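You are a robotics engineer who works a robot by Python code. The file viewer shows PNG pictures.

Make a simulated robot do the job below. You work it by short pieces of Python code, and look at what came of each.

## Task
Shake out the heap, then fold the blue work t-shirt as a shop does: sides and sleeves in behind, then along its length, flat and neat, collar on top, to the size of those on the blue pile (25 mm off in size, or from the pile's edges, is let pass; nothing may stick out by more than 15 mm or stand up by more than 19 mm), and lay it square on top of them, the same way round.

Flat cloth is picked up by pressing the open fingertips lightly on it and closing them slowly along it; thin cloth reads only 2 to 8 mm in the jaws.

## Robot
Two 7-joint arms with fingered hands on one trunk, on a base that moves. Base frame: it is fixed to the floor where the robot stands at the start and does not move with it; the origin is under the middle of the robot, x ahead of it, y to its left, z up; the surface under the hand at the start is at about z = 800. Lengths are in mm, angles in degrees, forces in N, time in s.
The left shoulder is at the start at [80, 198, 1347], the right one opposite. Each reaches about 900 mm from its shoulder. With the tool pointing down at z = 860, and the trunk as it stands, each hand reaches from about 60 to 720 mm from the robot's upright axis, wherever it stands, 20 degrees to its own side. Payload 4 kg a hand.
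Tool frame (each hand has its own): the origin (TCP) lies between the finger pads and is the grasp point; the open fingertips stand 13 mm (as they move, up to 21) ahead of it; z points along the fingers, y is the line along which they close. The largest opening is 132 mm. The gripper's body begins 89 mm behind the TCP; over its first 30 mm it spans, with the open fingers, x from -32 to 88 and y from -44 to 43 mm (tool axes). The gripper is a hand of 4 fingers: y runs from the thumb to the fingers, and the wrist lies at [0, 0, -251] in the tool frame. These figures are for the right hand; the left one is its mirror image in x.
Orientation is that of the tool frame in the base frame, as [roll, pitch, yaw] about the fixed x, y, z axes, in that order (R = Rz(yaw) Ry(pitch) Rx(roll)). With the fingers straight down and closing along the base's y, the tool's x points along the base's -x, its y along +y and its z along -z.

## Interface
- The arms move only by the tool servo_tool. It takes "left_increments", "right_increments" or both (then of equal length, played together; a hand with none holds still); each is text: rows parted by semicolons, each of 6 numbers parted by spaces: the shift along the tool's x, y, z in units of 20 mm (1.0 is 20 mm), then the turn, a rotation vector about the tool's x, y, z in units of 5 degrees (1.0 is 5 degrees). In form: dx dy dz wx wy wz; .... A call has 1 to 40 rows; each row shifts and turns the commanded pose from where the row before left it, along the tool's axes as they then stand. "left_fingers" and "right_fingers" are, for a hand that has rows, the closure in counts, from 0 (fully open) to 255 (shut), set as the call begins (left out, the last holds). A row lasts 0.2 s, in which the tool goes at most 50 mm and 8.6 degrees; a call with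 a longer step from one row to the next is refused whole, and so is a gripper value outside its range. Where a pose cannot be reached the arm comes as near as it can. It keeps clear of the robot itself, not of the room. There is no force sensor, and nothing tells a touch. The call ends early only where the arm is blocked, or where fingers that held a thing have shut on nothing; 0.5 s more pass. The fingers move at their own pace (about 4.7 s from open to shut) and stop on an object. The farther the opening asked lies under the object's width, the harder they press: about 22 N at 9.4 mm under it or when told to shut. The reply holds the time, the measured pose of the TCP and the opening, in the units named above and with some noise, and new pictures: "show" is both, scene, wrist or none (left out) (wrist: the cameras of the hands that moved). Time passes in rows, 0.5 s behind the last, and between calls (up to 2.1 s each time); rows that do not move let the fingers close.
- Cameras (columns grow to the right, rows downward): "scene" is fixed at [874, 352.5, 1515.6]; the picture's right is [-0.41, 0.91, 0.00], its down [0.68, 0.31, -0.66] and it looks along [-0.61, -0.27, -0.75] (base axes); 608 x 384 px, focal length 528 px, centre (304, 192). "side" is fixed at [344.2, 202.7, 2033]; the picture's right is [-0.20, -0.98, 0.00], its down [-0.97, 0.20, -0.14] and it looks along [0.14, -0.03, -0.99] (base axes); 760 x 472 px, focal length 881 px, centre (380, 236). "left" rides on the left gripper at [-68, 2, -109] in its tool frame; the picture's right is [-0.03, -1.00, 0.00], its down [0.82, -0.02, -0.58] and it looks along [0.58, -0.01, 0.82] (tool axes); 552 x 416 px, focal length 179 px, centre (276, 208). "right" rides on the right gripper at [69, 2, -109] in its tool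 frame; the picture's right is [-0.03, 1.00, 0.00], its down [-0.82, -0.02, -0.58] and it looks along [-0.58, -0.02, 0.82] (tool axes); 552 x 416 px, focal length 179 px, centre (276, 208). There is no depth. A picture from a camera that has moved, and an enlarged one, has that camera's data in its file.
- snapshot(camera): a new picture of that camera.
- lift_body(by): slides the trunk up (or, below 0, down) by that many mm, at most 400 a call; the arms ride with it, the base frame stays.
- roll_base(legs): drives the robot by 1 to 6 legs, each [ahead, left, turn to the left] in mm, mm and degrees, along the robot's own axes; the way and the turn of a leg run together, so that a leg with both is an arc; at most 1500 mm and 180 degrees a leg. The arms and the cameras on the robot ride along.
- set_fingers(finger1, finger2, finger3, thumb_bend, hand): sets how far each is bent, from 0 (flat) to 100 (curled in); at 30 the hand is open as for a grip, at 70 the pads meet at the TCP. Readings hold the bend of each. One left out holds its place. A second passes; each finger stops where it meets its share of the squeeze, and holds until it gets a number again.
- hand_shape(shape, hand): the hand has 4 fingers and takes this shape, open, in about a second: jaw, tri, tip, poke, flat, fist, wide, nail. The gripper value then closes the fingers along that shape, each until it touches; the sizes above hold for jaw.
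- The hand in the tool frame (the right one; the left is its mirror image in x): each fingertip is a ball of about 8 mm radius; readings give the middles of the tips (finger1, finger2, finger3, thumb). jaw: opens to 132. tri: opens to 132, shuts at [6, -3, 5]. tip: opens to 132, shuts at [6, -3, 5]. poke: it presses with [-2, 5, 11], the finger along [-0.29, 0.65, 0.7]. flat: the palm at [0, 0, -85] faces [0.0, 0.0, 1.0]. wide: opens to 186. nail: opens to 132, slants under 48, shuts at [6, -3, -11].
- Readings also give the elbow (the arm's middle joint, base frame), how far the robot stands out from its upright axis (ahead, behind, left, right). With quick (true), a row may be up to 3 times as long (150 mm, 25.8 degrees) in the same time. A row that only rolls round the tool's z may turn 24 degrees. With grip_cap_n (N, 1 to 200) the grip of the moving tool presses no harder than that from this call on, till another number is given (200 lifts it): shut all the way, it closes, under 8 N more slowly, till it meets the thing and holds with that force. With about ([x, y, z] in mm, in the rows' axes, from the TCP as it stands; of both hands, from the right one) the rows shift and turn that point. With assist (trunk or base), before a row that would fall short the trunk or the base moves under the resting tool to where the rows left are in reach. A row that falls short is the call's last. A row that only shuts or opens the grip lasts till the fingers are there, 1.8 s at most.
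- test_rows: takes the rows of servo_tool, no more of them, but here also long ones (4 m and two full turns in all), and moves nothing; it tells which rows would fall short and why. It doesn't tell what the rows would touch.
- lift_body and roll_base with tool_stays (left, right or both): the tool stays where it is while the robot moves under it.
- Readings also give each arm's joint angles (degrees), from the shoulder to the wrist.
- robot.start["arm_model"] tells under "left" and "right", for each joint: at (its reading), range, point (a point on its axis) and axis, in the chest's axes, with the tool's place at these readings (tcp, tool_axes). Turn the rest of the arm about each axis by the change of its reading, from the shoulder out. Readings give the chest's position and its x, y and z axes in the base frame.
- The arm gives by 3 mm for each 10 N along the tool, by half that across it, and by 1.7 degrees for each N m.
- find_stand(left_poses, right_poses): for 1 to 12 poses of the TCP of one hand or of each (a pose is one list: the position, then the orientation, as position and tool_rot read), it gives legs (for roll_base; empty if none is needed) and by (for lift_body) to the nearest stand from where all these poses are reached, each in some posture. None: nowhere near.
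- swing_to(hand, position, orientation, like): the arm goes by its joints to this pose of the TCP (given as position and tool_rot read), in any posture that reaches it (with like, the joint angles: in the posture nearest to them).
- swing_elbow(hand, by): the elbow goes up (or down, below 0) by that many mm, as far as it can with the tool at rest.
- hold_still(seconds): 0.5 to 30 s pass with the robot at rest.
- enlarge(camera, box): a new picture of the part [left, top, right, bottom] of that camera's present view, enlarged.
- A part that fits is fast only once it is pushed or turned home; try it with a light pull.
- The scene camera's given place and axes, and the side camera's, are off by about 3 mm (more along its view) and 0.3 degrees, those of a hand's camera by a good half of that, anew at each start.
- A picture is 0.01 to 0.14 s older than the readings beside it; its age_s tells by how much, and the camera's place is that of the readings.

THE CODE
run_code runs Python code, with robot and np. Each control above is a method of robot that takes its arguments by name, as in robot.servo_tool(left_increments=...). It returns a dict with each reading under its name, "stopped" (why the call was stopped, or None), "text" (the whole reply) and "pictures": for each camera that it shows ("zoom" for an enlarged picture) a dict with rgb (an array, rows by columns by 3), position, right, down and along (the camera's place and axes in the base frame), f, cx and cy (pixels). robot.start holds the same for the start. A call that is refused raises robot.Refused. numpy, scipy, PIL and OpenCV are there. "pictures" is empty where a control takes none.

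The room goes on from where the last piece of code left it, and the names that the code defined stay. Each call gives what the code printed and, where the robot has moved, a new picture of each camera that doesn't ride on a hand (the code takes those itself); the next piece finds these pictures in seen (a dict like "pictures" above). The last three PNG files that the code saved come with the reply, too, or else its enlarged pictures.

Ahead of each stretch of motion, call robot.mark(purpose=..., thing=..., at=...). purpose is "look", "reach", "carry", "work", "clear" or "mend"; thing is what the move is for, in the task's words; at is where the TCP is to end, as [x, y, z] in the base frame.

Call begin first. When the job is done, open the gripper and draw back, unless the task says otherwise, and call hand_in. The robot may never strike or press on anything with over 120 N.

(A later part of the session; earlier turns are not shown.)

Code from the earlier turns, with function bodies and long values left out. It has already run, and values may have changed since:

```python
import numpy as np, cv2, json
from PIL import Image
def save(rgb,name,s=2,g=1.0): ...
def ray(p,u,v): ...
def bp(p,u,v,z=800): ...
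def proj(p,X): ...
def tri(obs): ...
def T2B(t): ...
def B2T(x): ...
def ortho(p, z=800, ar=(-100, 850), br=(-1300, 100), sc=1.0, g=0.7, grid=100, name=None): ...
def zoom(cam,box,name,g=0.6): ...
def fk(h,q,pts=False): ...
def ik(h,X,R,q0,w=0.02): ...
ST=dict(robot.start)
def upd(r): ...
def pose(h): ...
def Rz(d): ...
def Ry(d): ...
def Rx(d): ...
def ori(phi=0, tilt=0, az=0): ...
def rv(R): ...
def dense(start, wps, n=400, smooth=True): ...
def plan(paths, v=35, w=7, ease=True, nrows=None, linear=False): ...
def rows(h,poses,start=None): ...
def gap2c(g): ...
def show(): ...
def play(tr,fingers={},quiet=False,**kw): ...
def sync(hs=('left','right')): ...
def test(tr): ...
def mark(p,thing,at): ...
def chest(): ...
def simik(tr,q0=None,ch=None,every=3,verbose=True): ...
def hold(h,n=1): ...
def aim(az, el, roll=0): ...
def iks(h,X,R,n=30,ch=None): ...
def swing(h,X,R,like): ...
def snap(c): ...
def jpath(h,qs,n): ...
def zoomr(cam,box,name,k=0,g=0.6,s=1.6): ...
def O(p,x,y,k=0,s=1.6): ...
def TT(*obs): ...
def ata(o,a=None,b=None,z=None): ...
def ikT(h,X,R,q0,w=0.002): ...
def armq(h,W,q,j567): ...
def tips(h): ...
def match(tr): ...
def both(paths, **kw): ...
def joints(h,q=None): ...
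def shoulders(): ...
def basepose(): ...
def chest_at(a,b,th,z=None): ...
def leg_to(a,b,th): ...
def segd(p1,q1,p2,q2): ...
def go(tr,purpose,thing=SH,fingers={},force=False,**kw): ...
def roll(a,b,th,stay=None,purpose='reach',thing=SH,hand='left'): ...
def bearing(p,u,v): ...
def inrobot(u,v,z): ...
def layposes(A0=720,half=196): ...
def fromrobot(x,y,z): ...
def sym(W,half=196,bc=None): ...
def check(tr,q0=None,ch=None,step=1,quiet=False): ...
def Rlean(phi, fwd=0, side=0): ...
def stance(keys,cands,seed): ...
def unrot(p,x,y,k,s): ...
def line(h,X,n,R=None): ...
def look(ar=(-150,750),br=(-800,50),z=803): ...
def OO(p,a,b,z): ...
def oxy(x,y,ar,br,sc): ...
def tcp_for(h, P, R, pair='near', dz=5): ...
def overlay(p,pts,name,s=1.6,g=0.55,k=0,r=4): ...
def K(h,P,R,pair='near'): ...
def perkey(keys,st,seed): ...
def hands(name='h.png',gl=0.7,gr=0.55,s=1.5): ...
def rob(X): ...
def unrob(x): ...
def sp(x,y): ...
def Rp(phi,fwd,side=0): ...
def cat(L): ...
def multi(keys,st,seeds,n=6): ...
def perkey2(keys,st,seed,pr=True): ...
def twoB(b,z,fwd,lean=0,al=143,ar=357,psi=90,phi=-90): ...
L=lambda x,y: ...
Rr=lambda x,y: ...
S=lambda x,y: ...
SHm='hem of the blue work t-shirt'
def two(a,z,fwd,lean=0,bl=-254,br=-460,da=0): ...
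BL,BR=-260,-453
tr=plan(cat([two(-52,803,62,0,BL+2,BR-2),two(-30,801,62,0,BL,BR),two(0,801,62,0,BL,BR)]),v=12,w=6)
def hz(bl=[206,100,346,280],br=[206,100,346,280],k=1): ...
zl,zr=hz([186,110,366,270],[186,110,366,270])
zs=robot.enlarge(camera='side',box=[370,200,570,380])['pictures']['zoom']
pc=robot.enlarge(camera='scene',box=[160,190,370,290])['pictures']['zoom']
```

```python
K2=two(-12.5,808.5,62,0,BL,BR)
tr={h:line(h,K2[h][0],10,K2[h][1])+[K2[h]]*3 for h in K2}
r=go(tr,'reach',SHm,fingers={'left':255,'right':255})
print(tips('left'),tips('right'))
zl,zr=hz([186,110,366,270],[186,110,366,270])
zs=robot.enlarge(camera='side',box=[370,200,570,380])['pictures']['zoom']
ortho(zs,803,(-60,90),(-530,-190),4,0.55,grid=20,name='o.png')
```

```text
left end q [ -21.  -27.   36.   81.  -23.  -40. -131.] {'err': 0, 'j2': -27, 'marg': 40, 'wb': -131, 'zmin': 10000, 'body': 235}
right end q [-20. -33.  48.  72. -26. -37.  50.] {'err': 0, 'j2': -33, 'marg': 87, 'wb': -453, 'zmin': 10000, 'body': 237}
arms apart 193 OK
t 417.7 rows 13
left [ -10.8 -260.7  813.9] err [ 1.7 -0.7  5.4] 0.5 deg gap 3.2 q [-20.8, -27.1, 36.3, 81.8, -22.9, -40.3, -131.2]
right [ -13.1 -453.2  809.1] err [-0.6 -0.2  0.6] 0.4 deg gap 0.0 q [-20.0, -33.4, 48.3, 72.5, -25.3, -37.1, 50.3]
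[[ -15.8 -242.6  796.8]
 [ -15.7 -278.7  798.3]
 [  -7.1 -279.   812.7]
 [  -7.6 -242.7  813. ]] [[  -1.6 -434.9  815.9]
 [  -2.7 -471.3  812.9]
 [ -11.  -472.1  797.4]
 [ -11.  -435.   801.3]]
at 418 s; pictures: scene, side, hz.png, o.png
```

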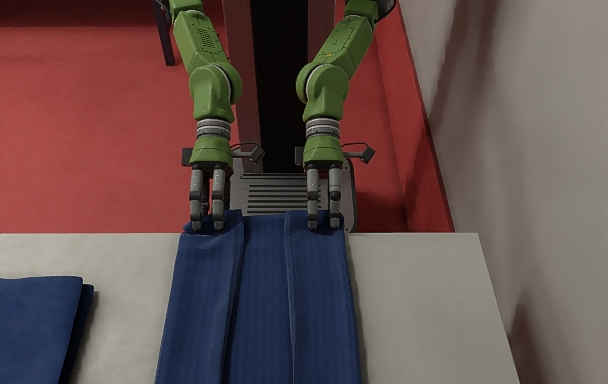

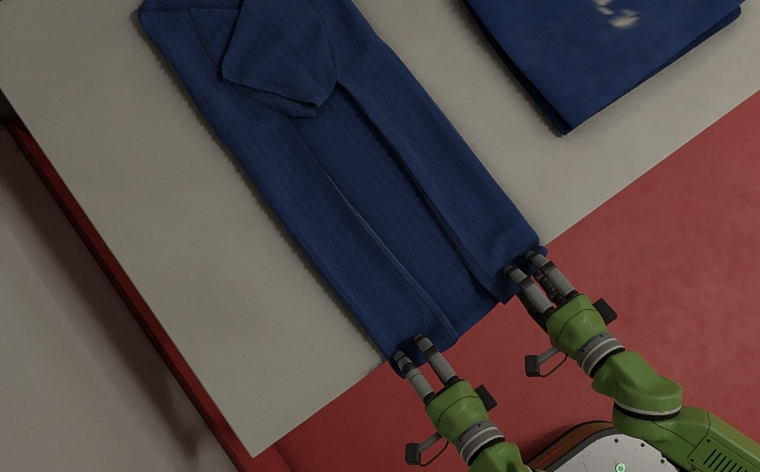

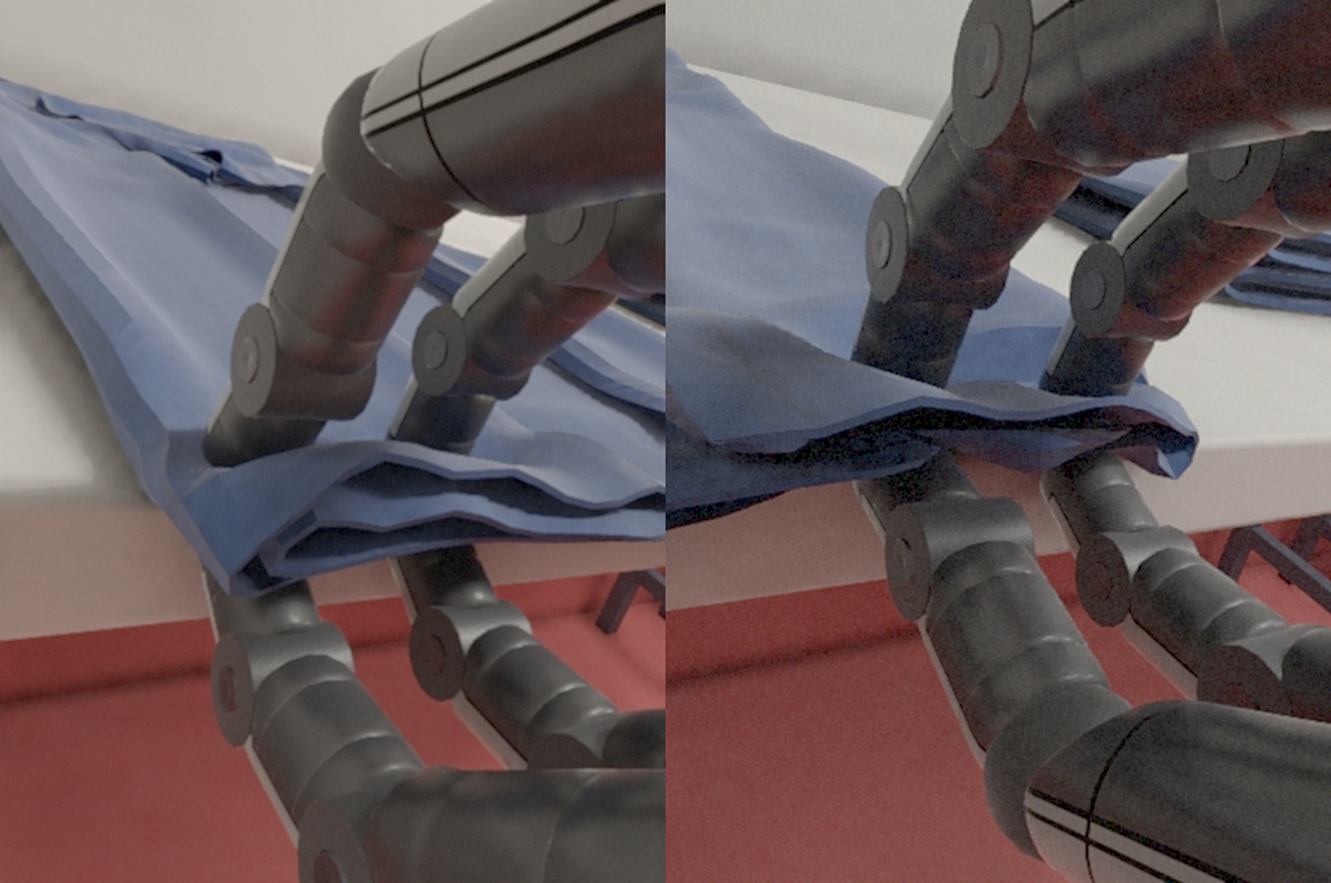

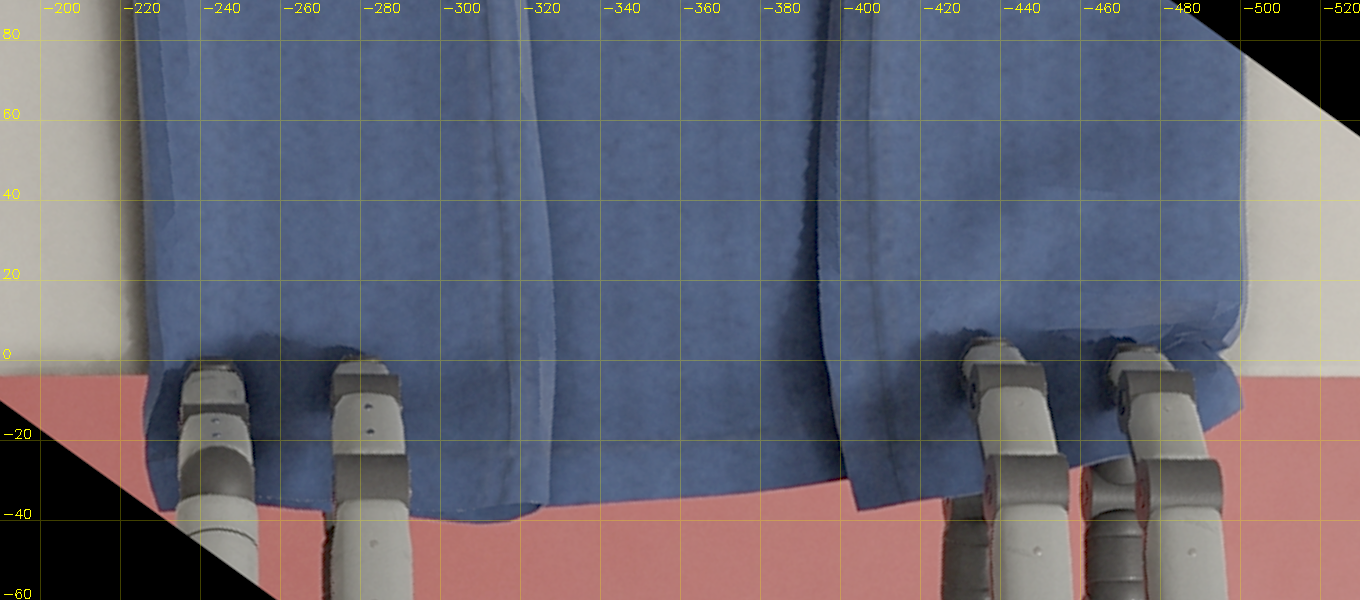

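```python
q0={h:np.array(ST[h+'_joint angles']) for h in('left','right')}
B1,B2=-255,-448
for a1,f1 in[(160,8),(170,12),(150,8)]:
    print('---',a1,f1)
    keys=cat([two(-8,828,60,0,BL,BR),two(22,882,48,0,BL,BR),two(85,965,28,0,BL+2,BR+2),two(a1,1028,f1,0,B1,B2)])
    q,_=perkey2(keys,(-585,-354,0,1277),q0)
    for ab in(-380,-250,-150,-90,-43):
        q,_=perkey2(cat([two(365,1028,f1,0,B1,B2)]),(ab,-352,0,1277),q)
    keys=cat([two(440,965,8,0,B1,B2),two(520,895,4,0,B1,B2),two(596,830,-2,0,B1,B2),two(617,820,-5,0,B1,B2),two(595,820,-5,0,B1,B2)])
    perkey2(keys,(-43,-352,0,1277),q)
```

```text
--- 160 8
(-585, -354, 0, 1277) 192/0/235/37/-34 192/0/231/30/-28 193/0/254/37/5 193/0/351/38/74 [  -9.   74.   10.   18.   37. -115. -133.] [  -9.   75.   10.   14.   36. -113.   46.]
(-380, -352, 0, 1277) 192/0/351/38/74 [  -9.   74.   10.   17.   37. -115. -133.] [  -9.   75.   11.   14.   36. -113.   46.]
(-250, -352, 0, 1277) 192/0/275/21/20 [ -11.   20.   73.   25.   54. -143. -113.] [ -11.   20.   75.   22.   52. -140.   65.]
(-150, -352, 0, 1277) 191/3/236/3/-9 [ -14.   -9.   92.   42.   69. -161.  -96.] [ -14.   -9.   92.   42.   69. -161.   85.]
(-90, -352, 0, 1277) 188/24/229/3/-27 [ -16.  -28.   92.   65.   69. -161.  -94.] [ -17.  -28.   92.   64.   69. -161.   86.]
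(-43, -352, 0, 1277) 191/30/236/3/-43 [ -19.  -43.   92.   81.   69. -161.  -91.] [ -19.  -43.   92.   81.   68. -161.   89.]
(-43, -352, 0, 1277) 193/0/230/4/-18 193/0/253/22/6 193/0/308/41/39 193/0/341/34/63 192/0/319/41/46 [ -10.   47.   12.   32.   40. -117. -131.] [ -10.   47.   12.   32.   40. -117.   49.]
--- 170 12
(-585, -354, 0, 1277) 192/0/235/37/-34 192/0/231/30/-28 193/0/254/37/5 193/0/346/37/68 [  -9.   68.   17.   19.   35. -112. -135.] [  -9.   69.   18.   15.   33. -110.   45.]
(-380, -352, 0, 1277) 192/0/340/39/62 [  -9.   62.   23.   21.   37. -116. -132.] [  -9.   62.   26.   16.   35. -113.   46.]
(-250, -352, 0, 1277) 192/0/267/23/14 [ -12.   15.   73.   33.   52. -141. -115.] [ -12.   15.   77.   27.   49. -137.   63.]
(-150, -352, 0, 1277) 192/0/233/7/-13 [ -15.  -14.   92.   49.   64. -157. -100.] [ -15.  -13.   92.   49.   64. -157.   81.]
(-90, -352, 0, 1277) 191/14/231/3/-30 [ -17.  -30.   92.   69.   67. -161.  -94.] [ -17.  -30.   92.   69.   67. -161.   86.]
(-43, -352, 0, 1277) 193/19/239/3/-44 [ -20.  -44.   92.   85.   67. -161.  -91.] [ -20.  -44.   92.   85.   67. -161.   89.]
(-43, -352, 0, 1277) 193/0/230/4/-18 193/0/253/22/6 193/0/308/41/39 193/0/341/34/63 192/0/319/41/46 [ -10.   47.   12.   32.   40. -117. -131.] [ -10.   47.   12.   32.   40. -117.   49.]
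--- 150 8
(-585, -354, 0, 1277) 192/0/235/37/-34 192/0/231/30/-28 193/0/254/37/5 193/0/345/41/66 [  -9.   67.   20.   18.   39. -119. -131.] [  -9.   67.   22.   13.   37. -116.   48.]
(-380, -352, 0, 1277) 193/0/351/38/74 [  -9.   74.   10.   17.   37. -114. -133.] [  -9.   75.   11.   13.   35. -112.   46.]
(-250, -352, 0, 1277) 192/0/275/22/20 [ -11.   20.   73.   24.   54. -142. -114.] [ -11.   20.   76.   21.   52. -139.   64.]
(-150, -352, 0, 1277) 191/3/236/3/-9 [ -14.   -9.   92.   42.   69. -161.  -96.] [ -14.   -9.   92.   42.   69. -161.   85.]
(-90, -352, 0, 1277) 188/24/229/3/-27 [ -16.  -28.   92.   65.   69. -161.  -94.] [ -17.  -28.   92.   64.   69. -161.   86.]
(-43, -352, 0, 1277) 191/30/236/3/-43 [ -19.  -43.   92.   81.   69. -161.  -91.] [ -19.  -43.   92.   81.   68. -161.   89.]
(-43, -352, 0, 1277) 193/0/230/4/-18 193/0/253/22/6 193/0/308/41/39 193/0/341/34/63 192/0/319/41/46 [ -10.   47.   12.   32.   40. -117. -131.] [ -10.   47.   12.   32.   40. -117.   49.]
at 418 s; pictures: none, as the robot has not moved
```

```python
for a1,z1,f1,a2 in[(215,980,18,420),(200,985,16,415),(200,990,20,410)]:
    print('---',a1,z1,f1,a2)
    keys=cat([two(-8,828,60,0,BL,BR),two(22,880,50,0,BL,BR),two(95,945,34,0,BL+2,BR+2),two(a1,z1,f1,0,B1,B2)])
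    q,_=perkey2(keys,(-585,-354,0,1277),q0)
    for ab in(-250,-150,-90,-43):
        q,_=perkey2(cat([two(a2,z1,f1,0,B1,B2)]),(ab,-352,0,1277),q)
    keys=cat([two(470,940,12,0,B1,B2),two(530,885,5,0,B1,B2),two(596,830,-2,0,B1,B2),two(617,820,-5,0,B1,B2),two(595,820,-5,0,B1,B2)])
    perkey2(keys,(-43,-352,0,1277),q)
```

```text
--- 215 980 18 420
(-585, -354, 0, 1277) 192/0/235/37/-34 192/0/231/30/-28 193/0/249/33/1 194/4/355/26/84 [  -9.   85.  -12.   19.   23.  -87. -146.] [ -9.  85. -12.  19.  22. -87.  35.]
(-250, -352, 0, 1277) 148/66/350/30/99 [ -11.  100.  -23.    5.   22.  -89. -142.] [-11. 100. -23.   5.  22. -89.  39.]
(-150, -352, 0, 1277) 89/123/345/38/99 [ -14.   99.  -23.    5.   27. -101. -134.] [ -14.   99.  -23.    5.   26. -101.   47.]
(-90, -352, 0, 1277) 40/157/340/44/98 [ -16.   99.  -23.    5.   29. -108. -128.] [ -16.   99.  -23.    5.   29. -108.   52.]
(-43, -352, 0, 1277) 2/184/336/49/97 [ -19.   98.  -23.    5.   31. -113. -123.] [ -19.   98.  -23.    5.   31. -113.   58.]
(-43, -352, 0, 1277) 71/137/344/41/94 137/79/350/33/89 183/16/353/27/86 193/0/351/29/77 189/7/353/27/85 [ -10.   85.  -23.    5.   27.  -87. -145.] [-10.  85. -23.   5.  26. -87.  35.]
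--- 200 985 16 415
(-585, -354, 0, 1277) 192/0/235/37/-34 192/0/231/30/-28 193/0/249/33/1 193/0/354/28/80 [  -9.   80.   -5.   19.   26.  -93. -143.] [ -9.  84. -10.  18.  25. -92.  37.]
(-250, -352, 0, 1277) 192/0/286/29/27 [ -11.   27.   41.   52.   46. -133. -121.] [ -11.   28.   38.   55.   47. -135.   60.]
(-150, -352, 0, 1277) 192/0/245/14/0 [ -14.   -0.   64.   64.   56. -147. -109.] [ -14.    1.   61.   67.   57. -149.   73.]
(-90, -352, 0, 1277) 192/0/232/9/-16 [ -16.  -17.   74.   72.   59. -153. -103.] [ -16.  -15.   72.   74.   61. -155.   79.]
(-43, -352, 0, 1277) 192/0/232/6/-29 [ -18.  -29.   81.   80.   61. -155.  -99.] [ -18.  -28.   79.   81.   63. -157.   83.]
(-43, -352, 0, 1277) 193/0/234/14/-12 193/0/257/25/8 193/0/308/42/39 193/0/341/34/63 192/0/319/41/46 [ -10.   47.   11.   32.   40. -117. -131.] [ -10.   47.   10.   33.   40. -118.   50.]
--- 200 990 20 410
(-585, -354, 0, 1277) 192/0/235/37/-34 192/0/231/30/-28 193/0/249/33/1 193/0/341/30/62 [  -9.   63.   16.   22.   27.  -97. -141.] [ -9.  63.  19.  17.  25. -95.  38.]
(-250, -352, 0, 1277) 192/0/271/37/16 [ -11.   18.   53.   49.   41. -126. -125.] [ -12.   17.   59.   43.   39. -123.   53.]
(-150, -352, 0, 1277) 192/0/237/25/-10 [ -14.   -8.   71.   64.   48. -138. -115.] [ -14.  -10.   77.   59.   45. -135.   62.]
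(-90, -352, 0, 1277) 192/0/231/20/-26 [ -17.  -23.   79.   74.   51. -143. -110.] [ -17.  -26.   84.   70.   47. -139.   67.]
(-43, -352, 0, 1277) 192/0/235/18/-38 [ -19.  -36.   83.   83.   52. -146. -106.] [ -19.  -39.   87.   80.   48. -142.   71.]
(-43, -352, 0, 1277) 193/0/232/21/-17 193/0/254/29/5 193/0/307/41/38 193/0/341/33/63 192/0/319/40/45 [ -10.   46.   13.   30.   40. -116. -131.] [ -10.   46.   14.   29.   39. -116.   49.]
at 418 s; pictures: none, as the robot has not moved
```

```python
keys=cat([two(-9,830,60,0,BL,BR),two(22,880,50,0,BL,BR),two(95,948,35,0,BL+2,BR+2),two(200,990,20,0,B1,B2)])
tr=plan(keys,v=22,w=5)
r=go(tr,'work',SHm)
pl,pr=hands();print(tips('left'),tips('right'))
ps=snap('side');ortho(ps,803,(-120,660),(-700,-100),1.3,name='o.png');
```

```text
left end q [  -9.   65.   17.   18.   26.  -95. -142.] {'err': 0, 'j2': -28, 'marg': 30, 'wb': -131, 'zmin': 1142, 'body': 232}
right end q [-10.  66.  18.  12.  24. -92.  37.] {'err': 0, 'j2': -34, 'marg': 66, 'wb': -448, 'zmin': 1142, 'body': 232}
arms apart 193 OK
t 422.3 rows 16
left [ 201.4 -254.8  989.4] err [ 1.4  0.2 -0.6] 0.1 deg gap 2.9 q [-9.1, 61.0, 23.8, 15.9, 26.3, -96.8, -141.6]
right [ 201.6 -448.   989.3] err [ 1.6  0.  -0.7] 0.2 deg gap 0.0 q [-9.6, 61.2, 24.1, 14.8, 25.6, -95.9, 38.5]
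[[ 186.2 -236.6  980.3]
 [ 185.3 -272.4  980.3]
 [ 201.9 -272.8  984.9]
 [ 201.9 -237.1  986.6]] [[ 213.5 -429.4  987.3]
 [ 210.1 -466.4  986. ]
 [ 195.  -465.9  979. ]
 [ 197.6 -429.7  980.1]]
at 423 s; pictures: scene, side, h.png, o.png
```

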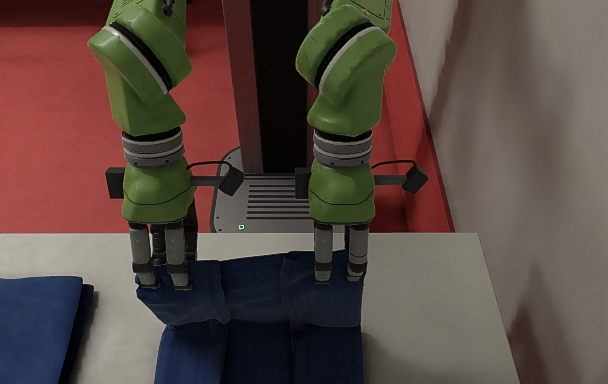

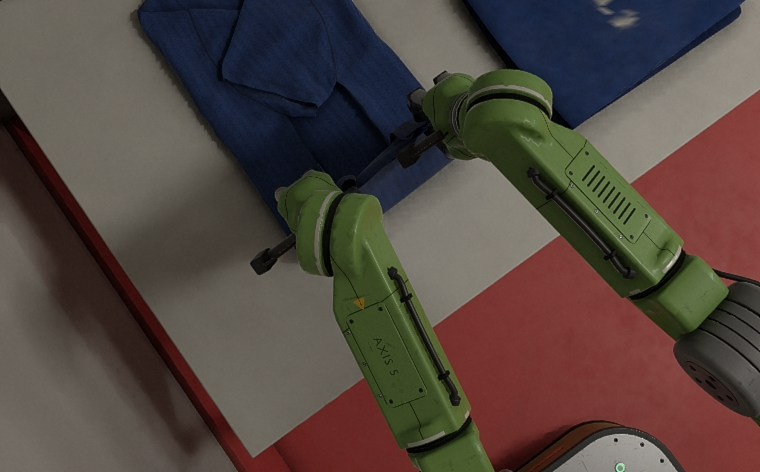

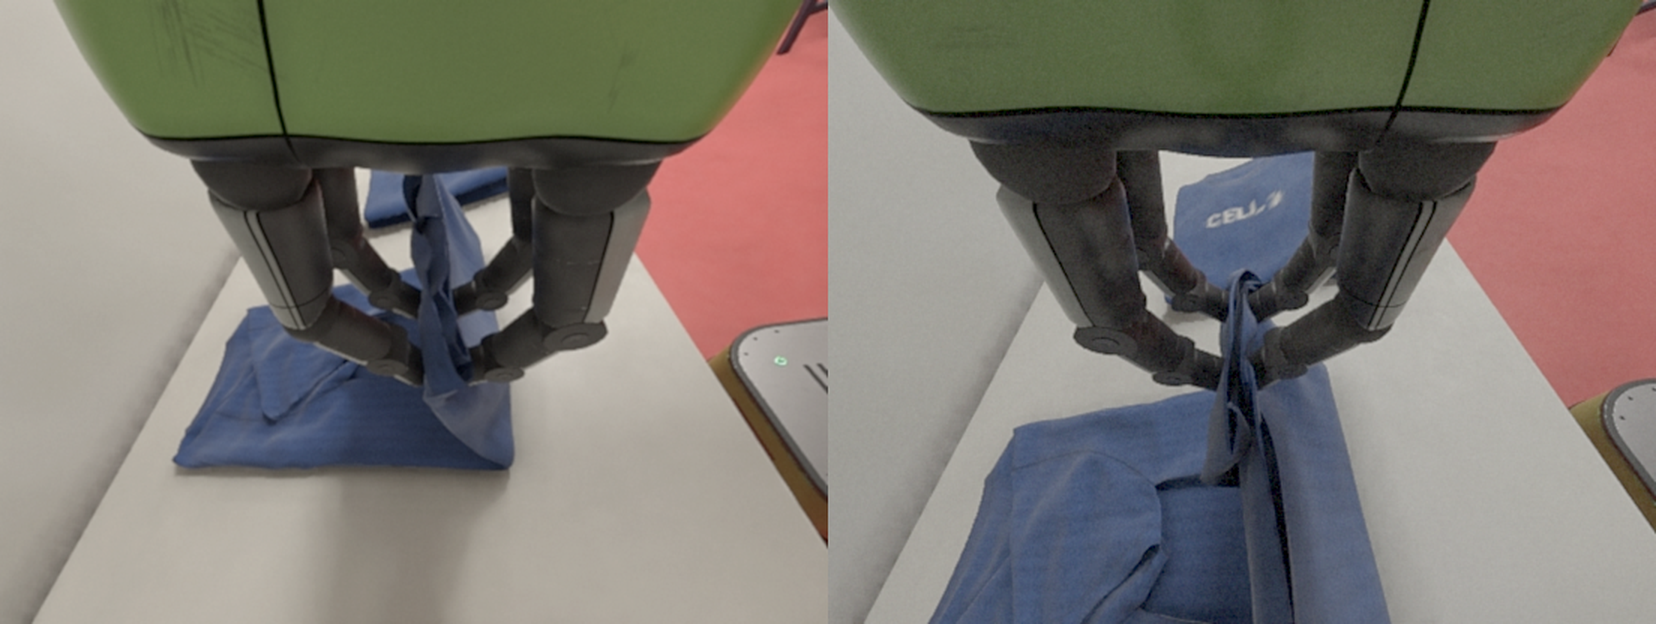

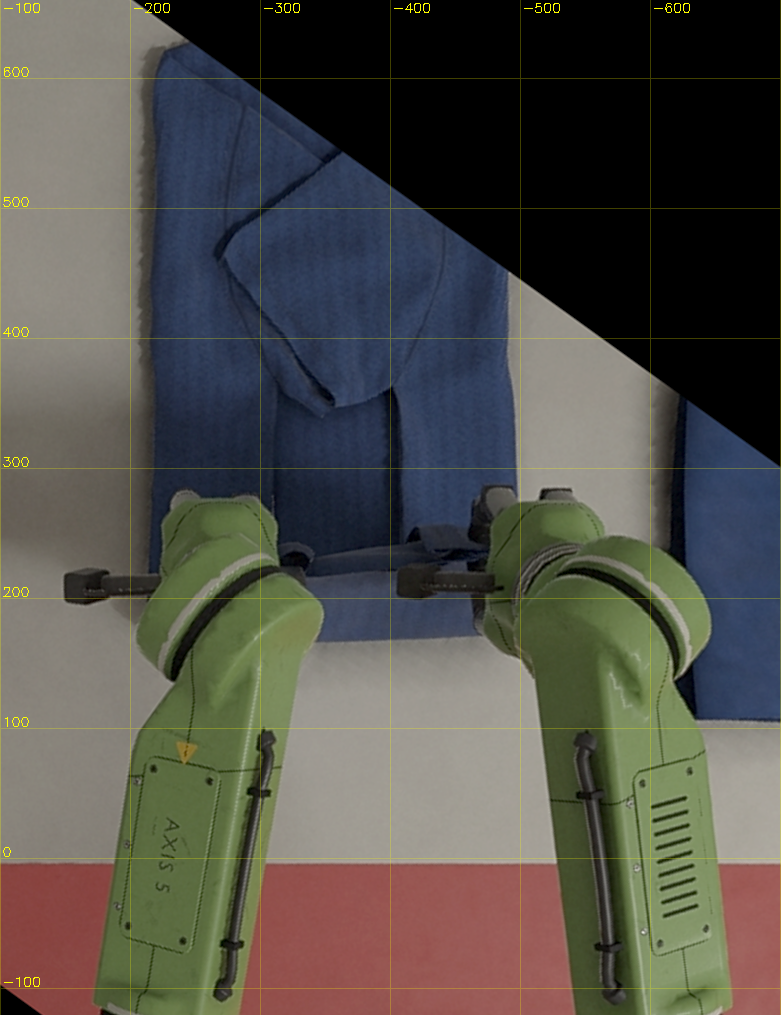

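```python
r=roll(-377,-353,0,purpose='work',thing=SHm)
pl,pr=hands()
ps=snap('side');ortho(ps,803,(-120,660),(-700,-100),1.3,name='o.png');
```

```text
leg [208.3, 0.6, -0.2] stopped None base [-379.2 -353.9   -0.4] t 425.2
left [ 407.7 -258.2  988.2] err [207.7  -3.2  -1.8] 0.3 deg gap 2.9 q [-9.1, 61.1, 23.7, 15.9, 26.2, -96.8, -141.6]
right [ 406.5 -451.   988.4] err [206.5  -3.   -1.6] 0.2 deg gap 0.0 q [-9.6, 61.6, 23.9, 14.5, 25.6, -96.1, 38.6]
at 425 s; pictures: scene, side, h.png, o.png
```

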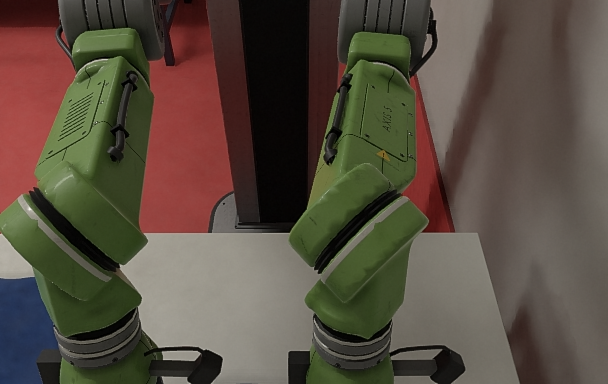

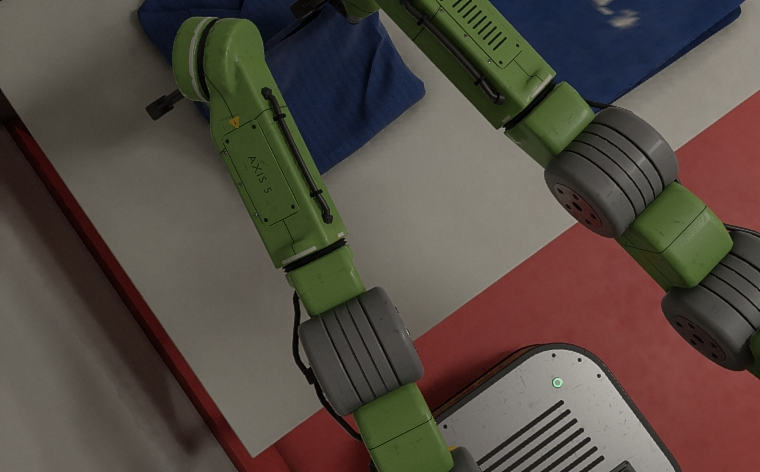

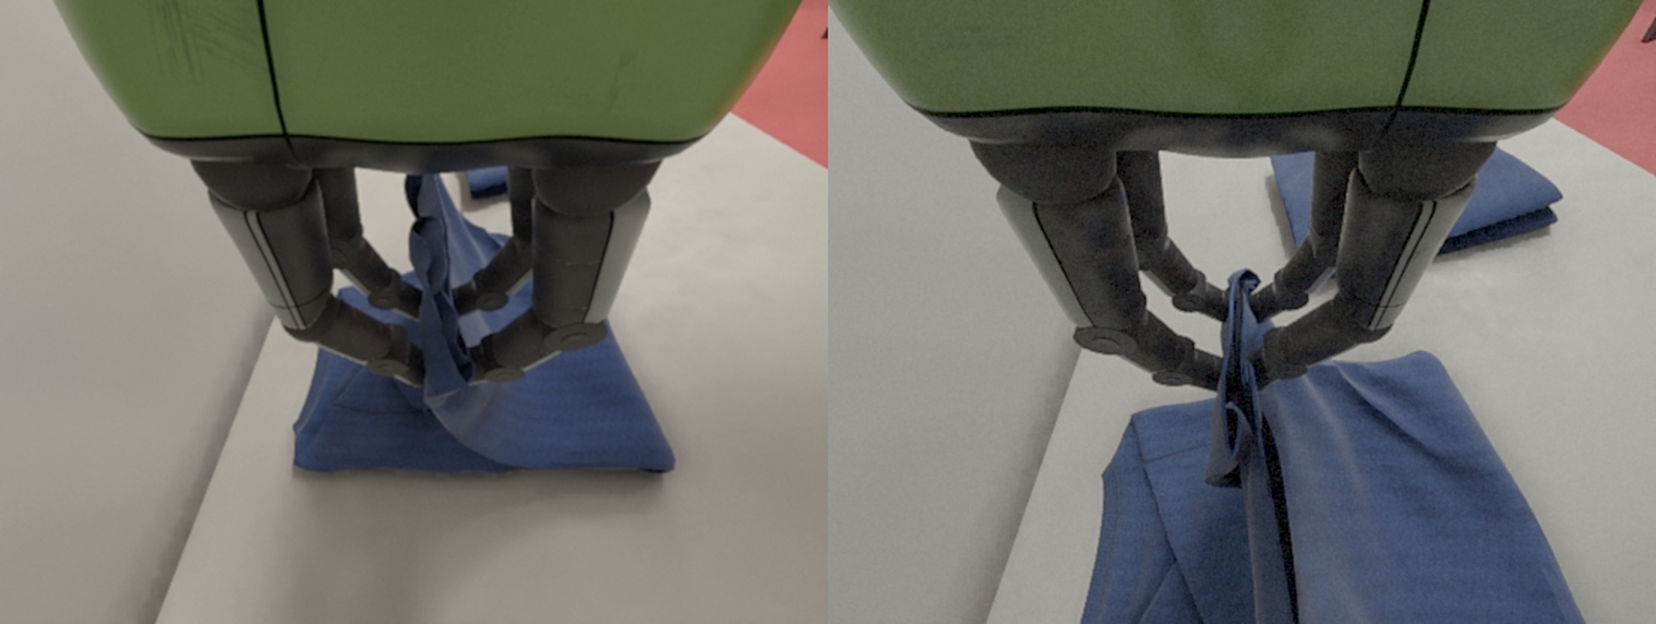

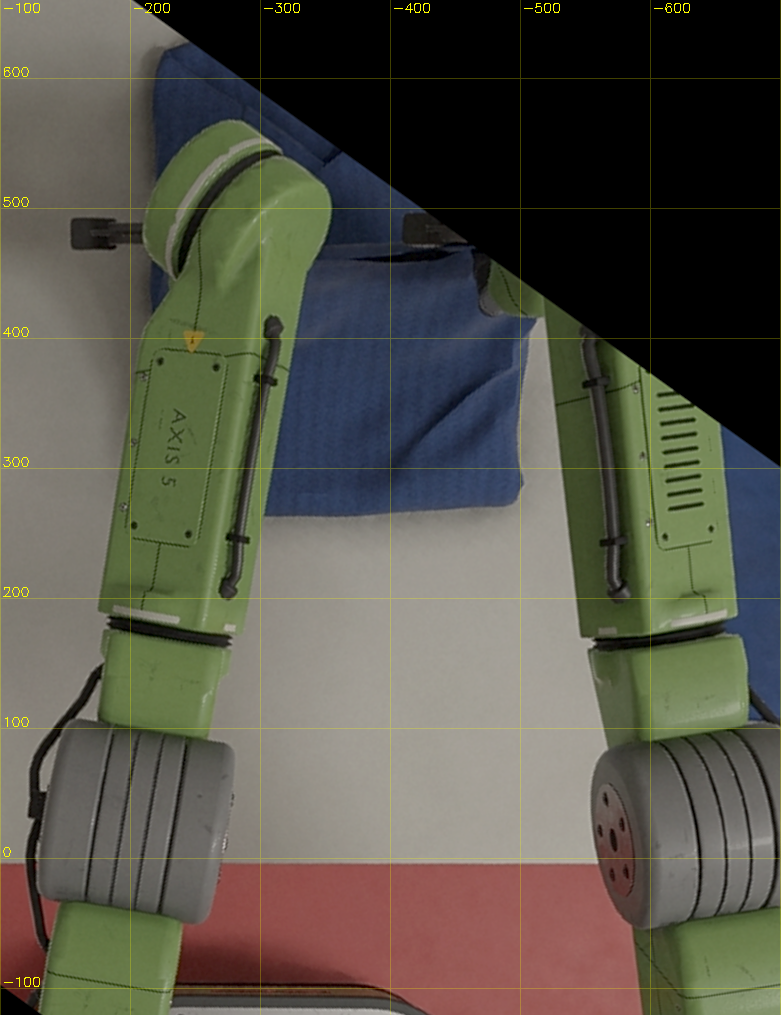

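```python
r=roll(-43,-352,0,stay='both',purpose='work',thing=SHm)
print(ST['chest position'],tips('left'),tips('right'))
pl,pr=hands()
a=ortho(pl,806,(230,700),(-560,-150),1.8,0.7,grid=50);b=ortho(pr,806,(230,700),(-560,-150),1.8,0.55,grid=50)
Image.fromarray(np.hstack([a,b])).save('o.png')
```

```text
leg [336.2, 3.1, 0.4] stopped None base [ -49.9 -343.9    0.6] t 432.7
left [ 400.8 -252.8  989.4] err [-6.9  5.4  1.2] 0.4 deg gap 2.9 q [-20.4, -44.5, 96.2, 75.4, 45.4, -138.0, -110.9]
right [ 400.9 -445.9  990.1] err [-5.6  5.1  1.7] 0.4 deg gap 0.0 q [-19.1, -45.6, 96.2, 76.8, 45.8, -138.5, 68.9]
[355.6, 63.2, 1266.0] [[ 385.6 -234.6  980.2]
 [ 384.8 -270.4  980.3]
 [ 401.4 -270.8  985. ]
 [ 401.3 -235.1  986.6]] [[ 412.7 -427.2  988. ]
 [ 409.4 -464.2  986.8]
 [ 394.3 -463.8  979.8]
 [ 396.8 -427.6  980.9]]
at 433 s; pictures: scene, side, h.png, o.png
```

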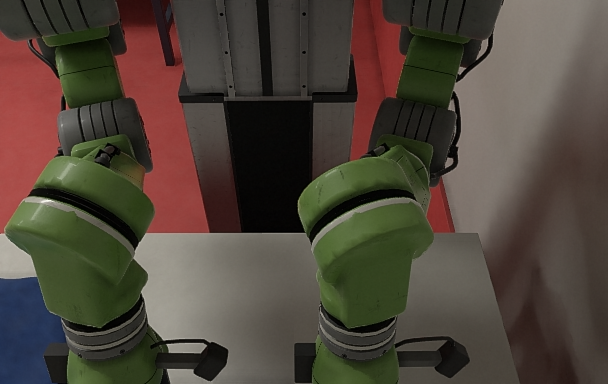

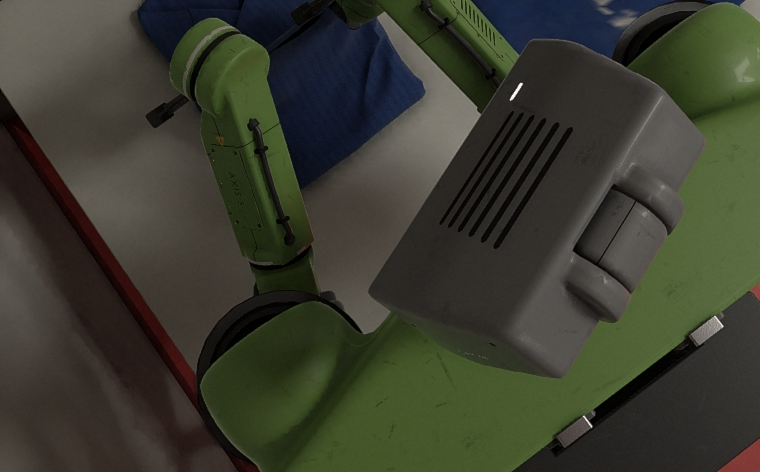

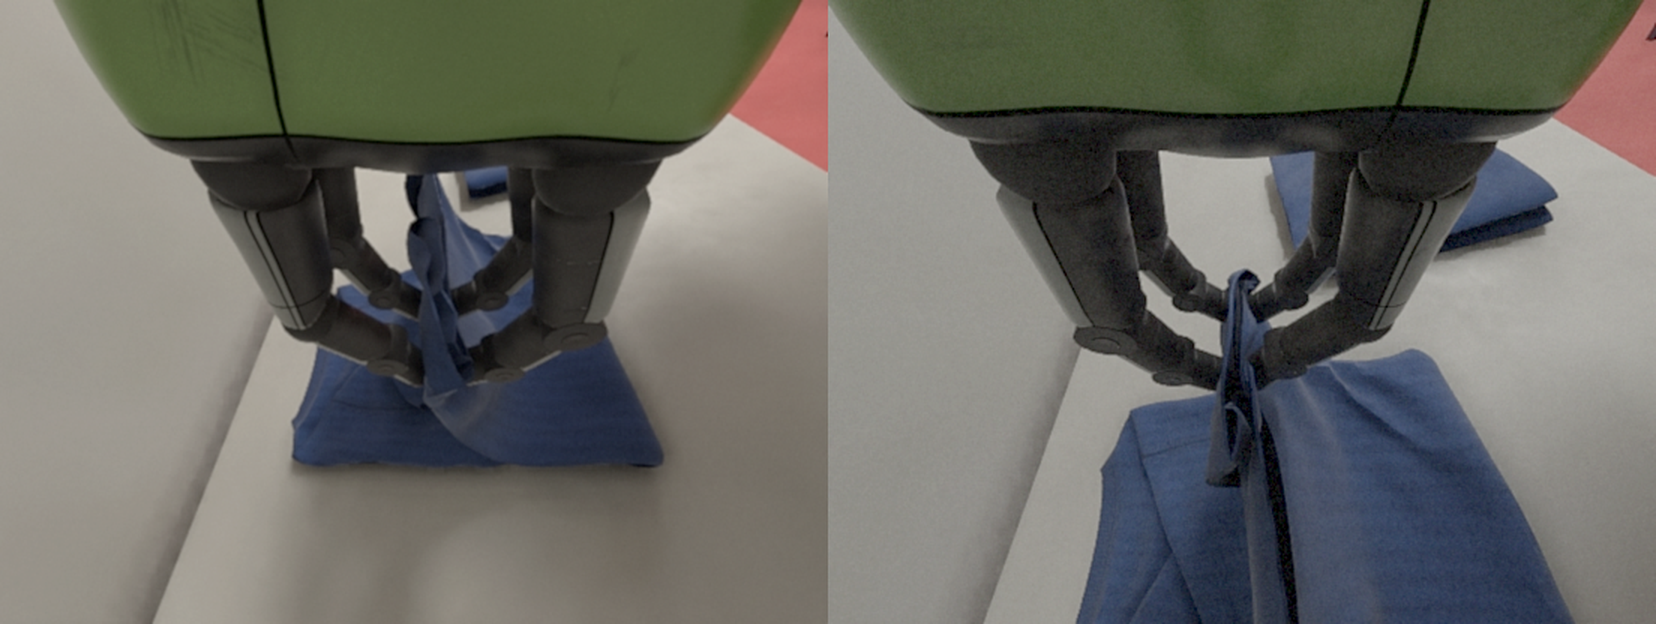

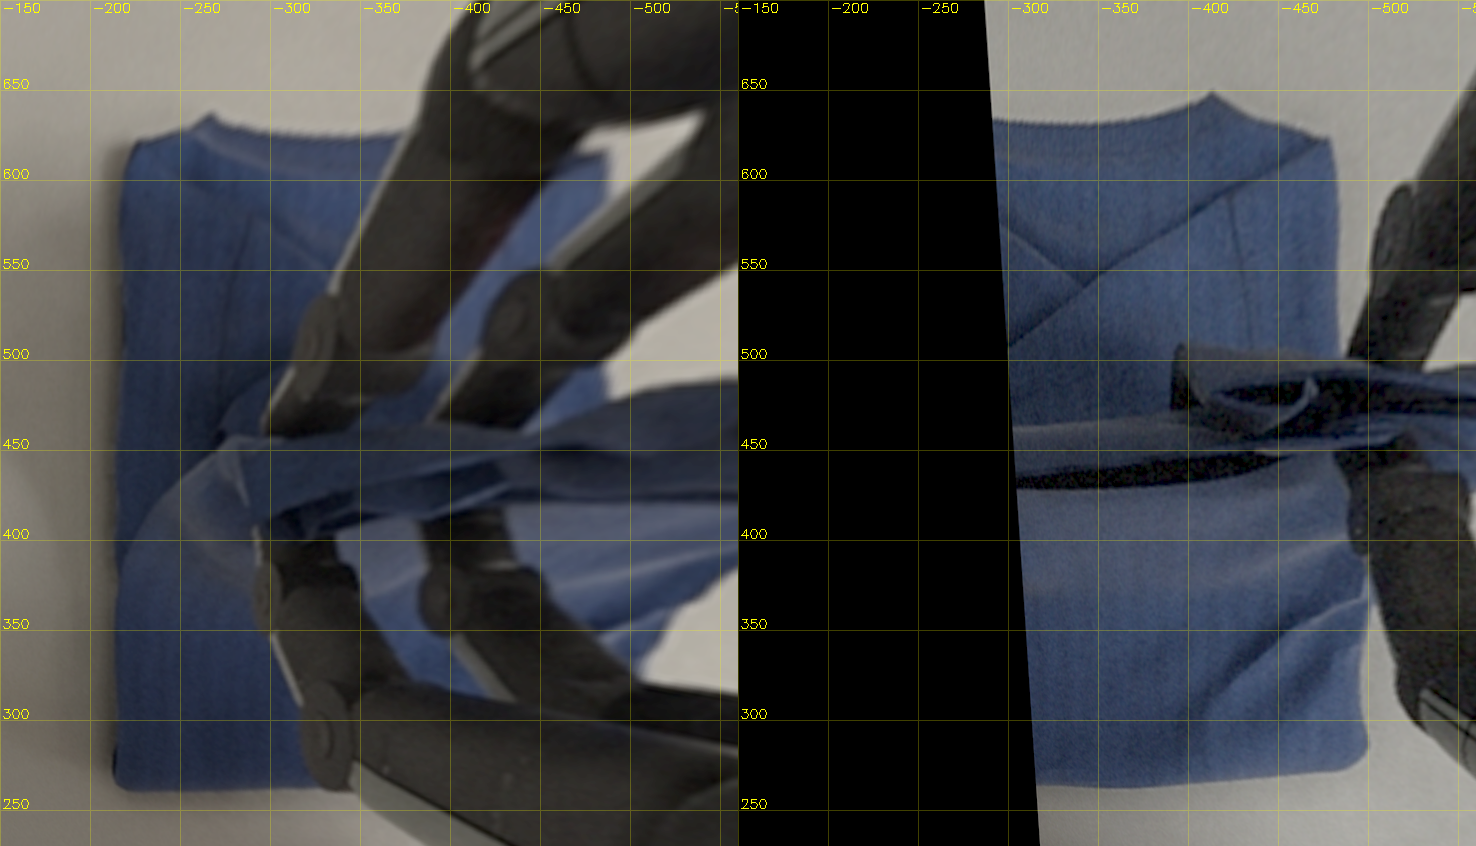

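```python
B1,B2=-251,-444
keys=cat([two(440,984,16,0,B1-1,B2-1,6),two(500,930,9,0,B1,B2,8),two(555,873,2,0,B1,B2,8),two(578,848,-2,0,B1,B2,8),two(587,834,-3,0,B1,B2,8)])
tr=plan(keys,v=16,w=4)
r=go(tr,'work',SHm)
print(ST['chest position'],tips('left'),tips('right'))
pl,pr=hands()
a=ortho(pl,810,(230,700),(-560,-150),1.8,0.7,grid=50);b=ortho(pr,810,(230,700),(-560,-150),1.8,0.55,grid=50)
Image.fromarray(np.hstack([a,b])).save('o.png')
ps=snap('side');ortho(ps,812,(200,660),(-560,-150),1.8,0.55,grid=50,name='o2.png');
```

```text
left end q [ -10.   42.   27.   22.   39. -115. -132.] {'err': 0, 'j2': -39, 'marg': 21, 'wb': -117, 'zmin': 1063, 'body': 230}
right end q [ -10.   37.   32.   24.   40. -118.   50.] {'err': 0, 'j2': -40, 'marg': 20, 'wb': -444, 'zmin': 1062, 'body': 232}
arms apart 193 OK
t 437.8 rows 19
left [ 596.8 -251.2  833.7] err [ 1.8 -0.2 -0.3] 0.3 deg gap 2.9 q [-10.5, 40.5, 31.3, 19.5, 38.5, -115.3, -131.9]
right [ 589.1 -444.1  833.8] err [ 2.1 -0.1 -0.2] 0.3 deg gap 0.0 q [-9.7, 35.1, 36.8, 21.1, 40.0, -117.7, 49.7]
[358.1, 63.6, 1261.8] [[ 578.8 -232.5  832.2]
 [ 578.  -268.7  831. ]
 [ 595.6 -269.2  829.3]
 [ 596.3 -233.5  831. ]] [[ 599.3 -425.4  827.3]
 [ 595.7 -462.4  827.5]
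 [ 579.  -462.   826.9]
 [ 581.8 -425.8  826.9]]
at 438 s; pictures: scene, side, h.png, o.png, o2.png
```

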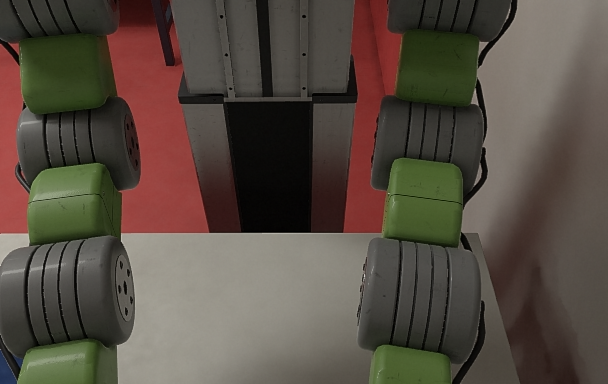

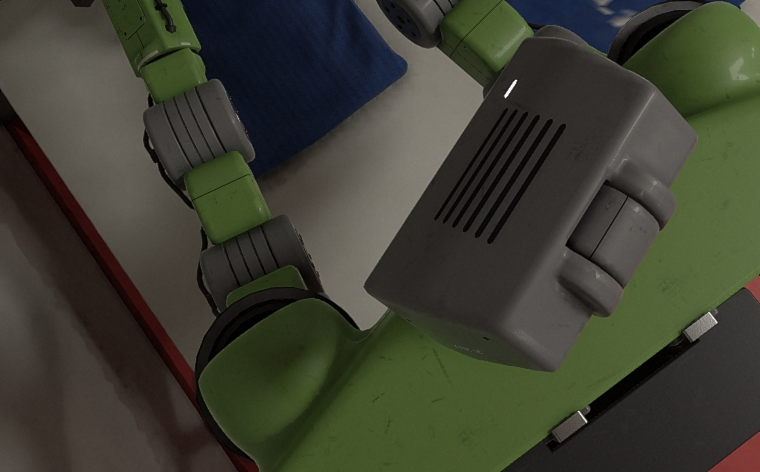

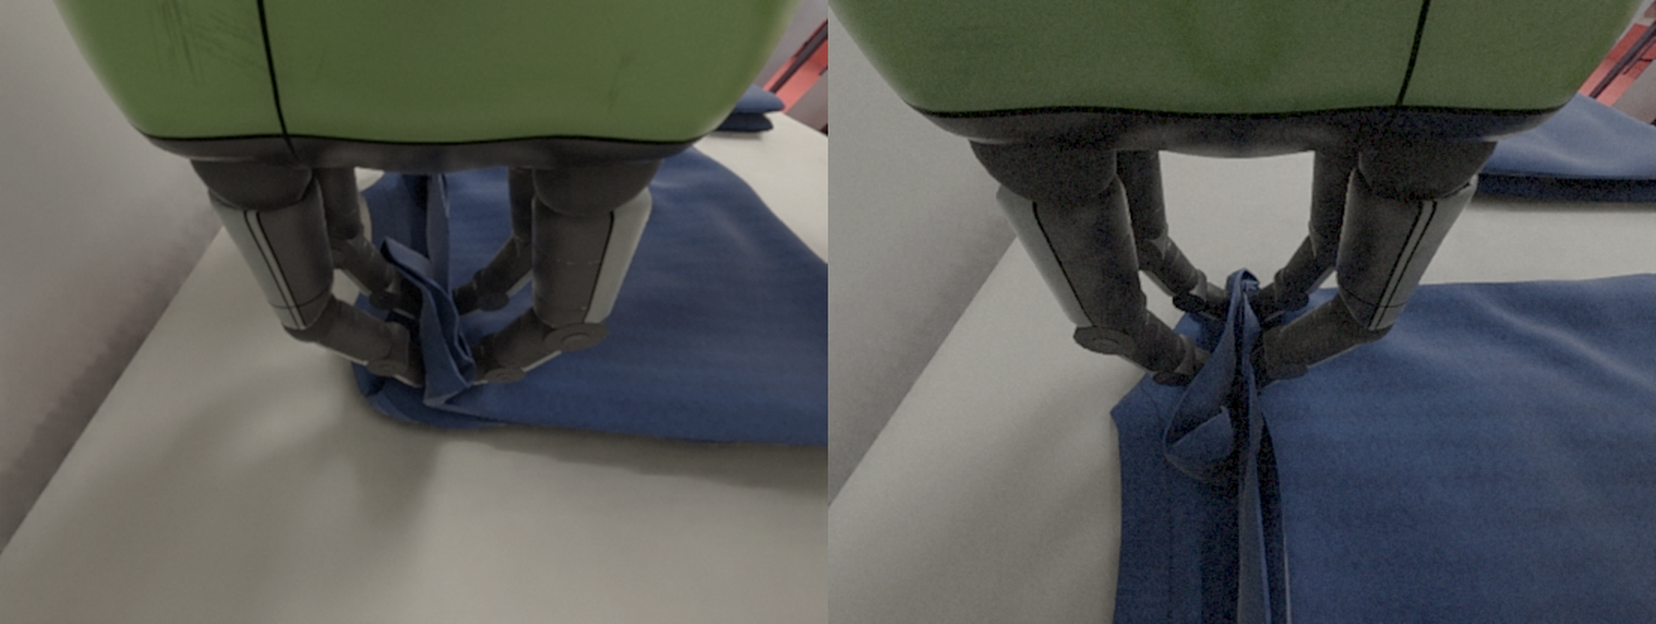

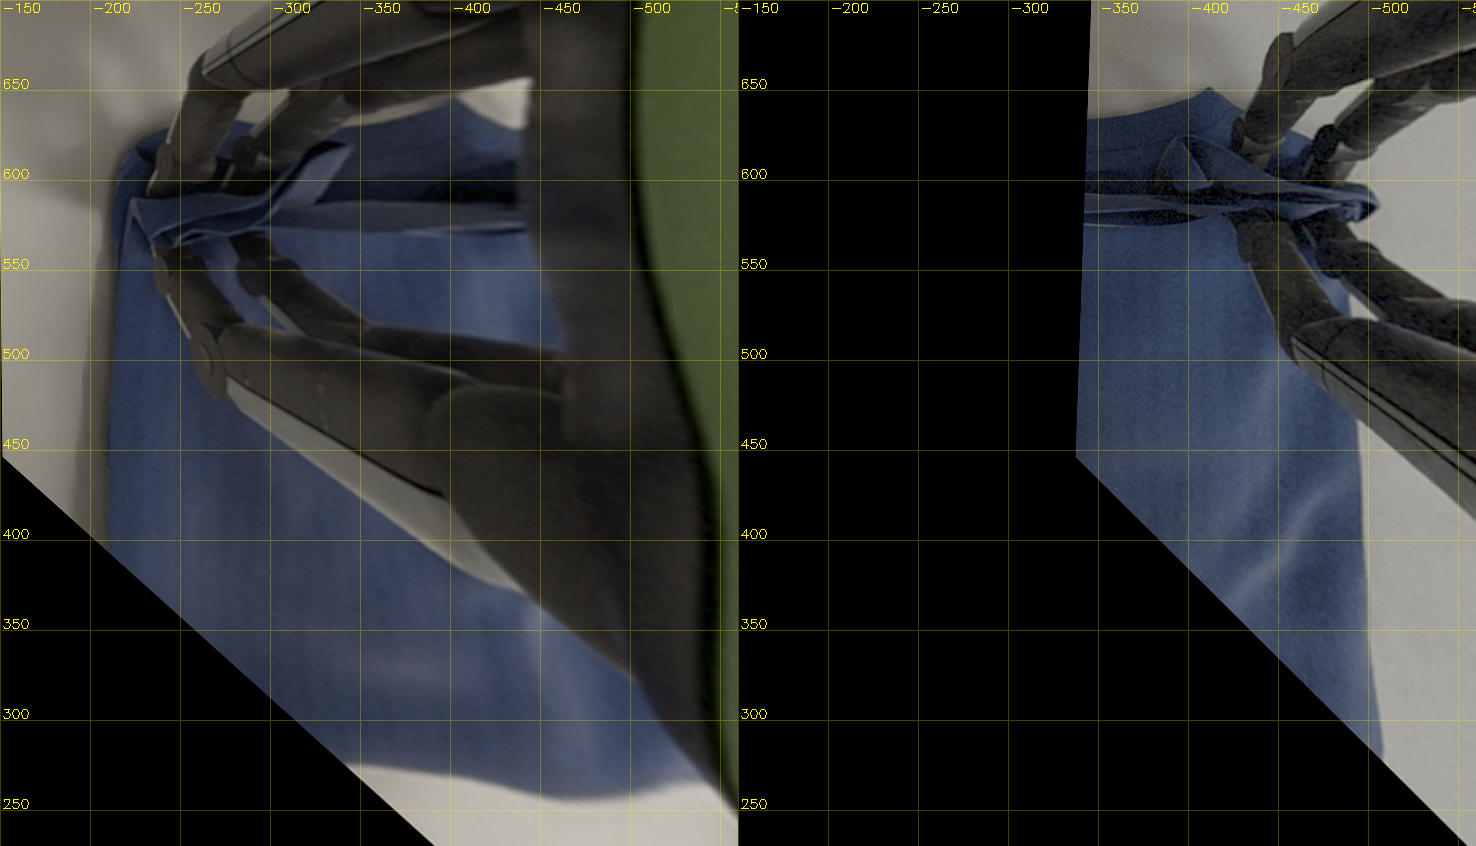

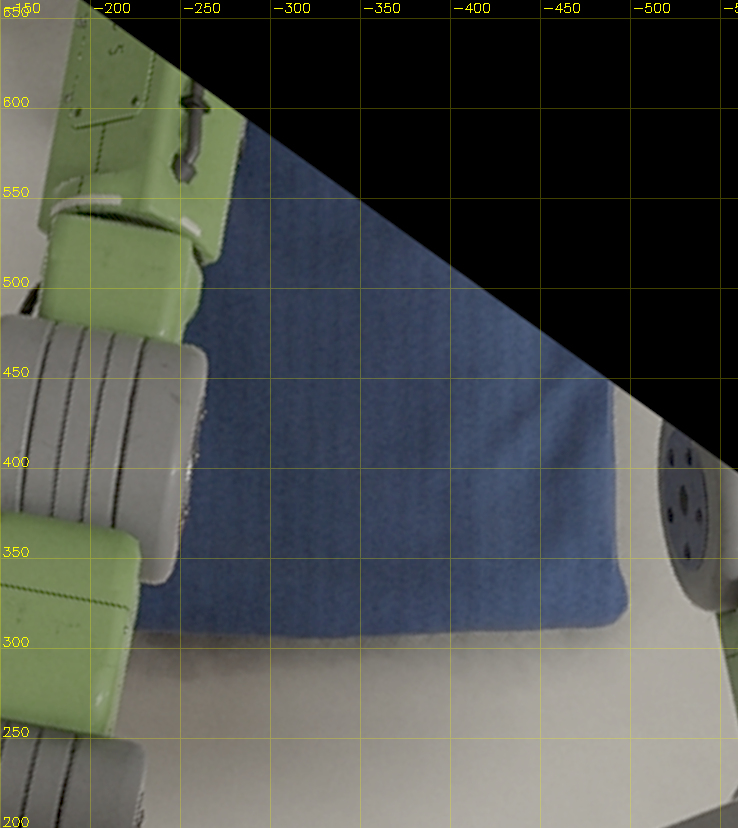

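```python
zl=robot.enlarge(camera='left',box=[0,90,190,340])['pictures']['zoom'];zr=robot.enlarge(camera='right',box=[0,60,200,320])['pictures']['zoom']
a=np.rot90(np.clip(255*(zl['rgb']/255.)**0.55,0,255).astype(np.uint8),2);b=np.rot90(np.clip(255*(zr['rgb']/255.)**0.5,0,255).astype(np.uint8),2)
save(np.hstack([a,b]),'f.png',1.5)
zl,zr=hz([196,100,376,300],[196,60,396,260],2)
zs=robot.enlarge(camera='side',box=[190,0,430,200])['pictures']['zoom'];save(zs['rgb'],'s.png',1.6,0.45)
```

```text
at 438 s; pictures: f.png, hz.png, s.png
```

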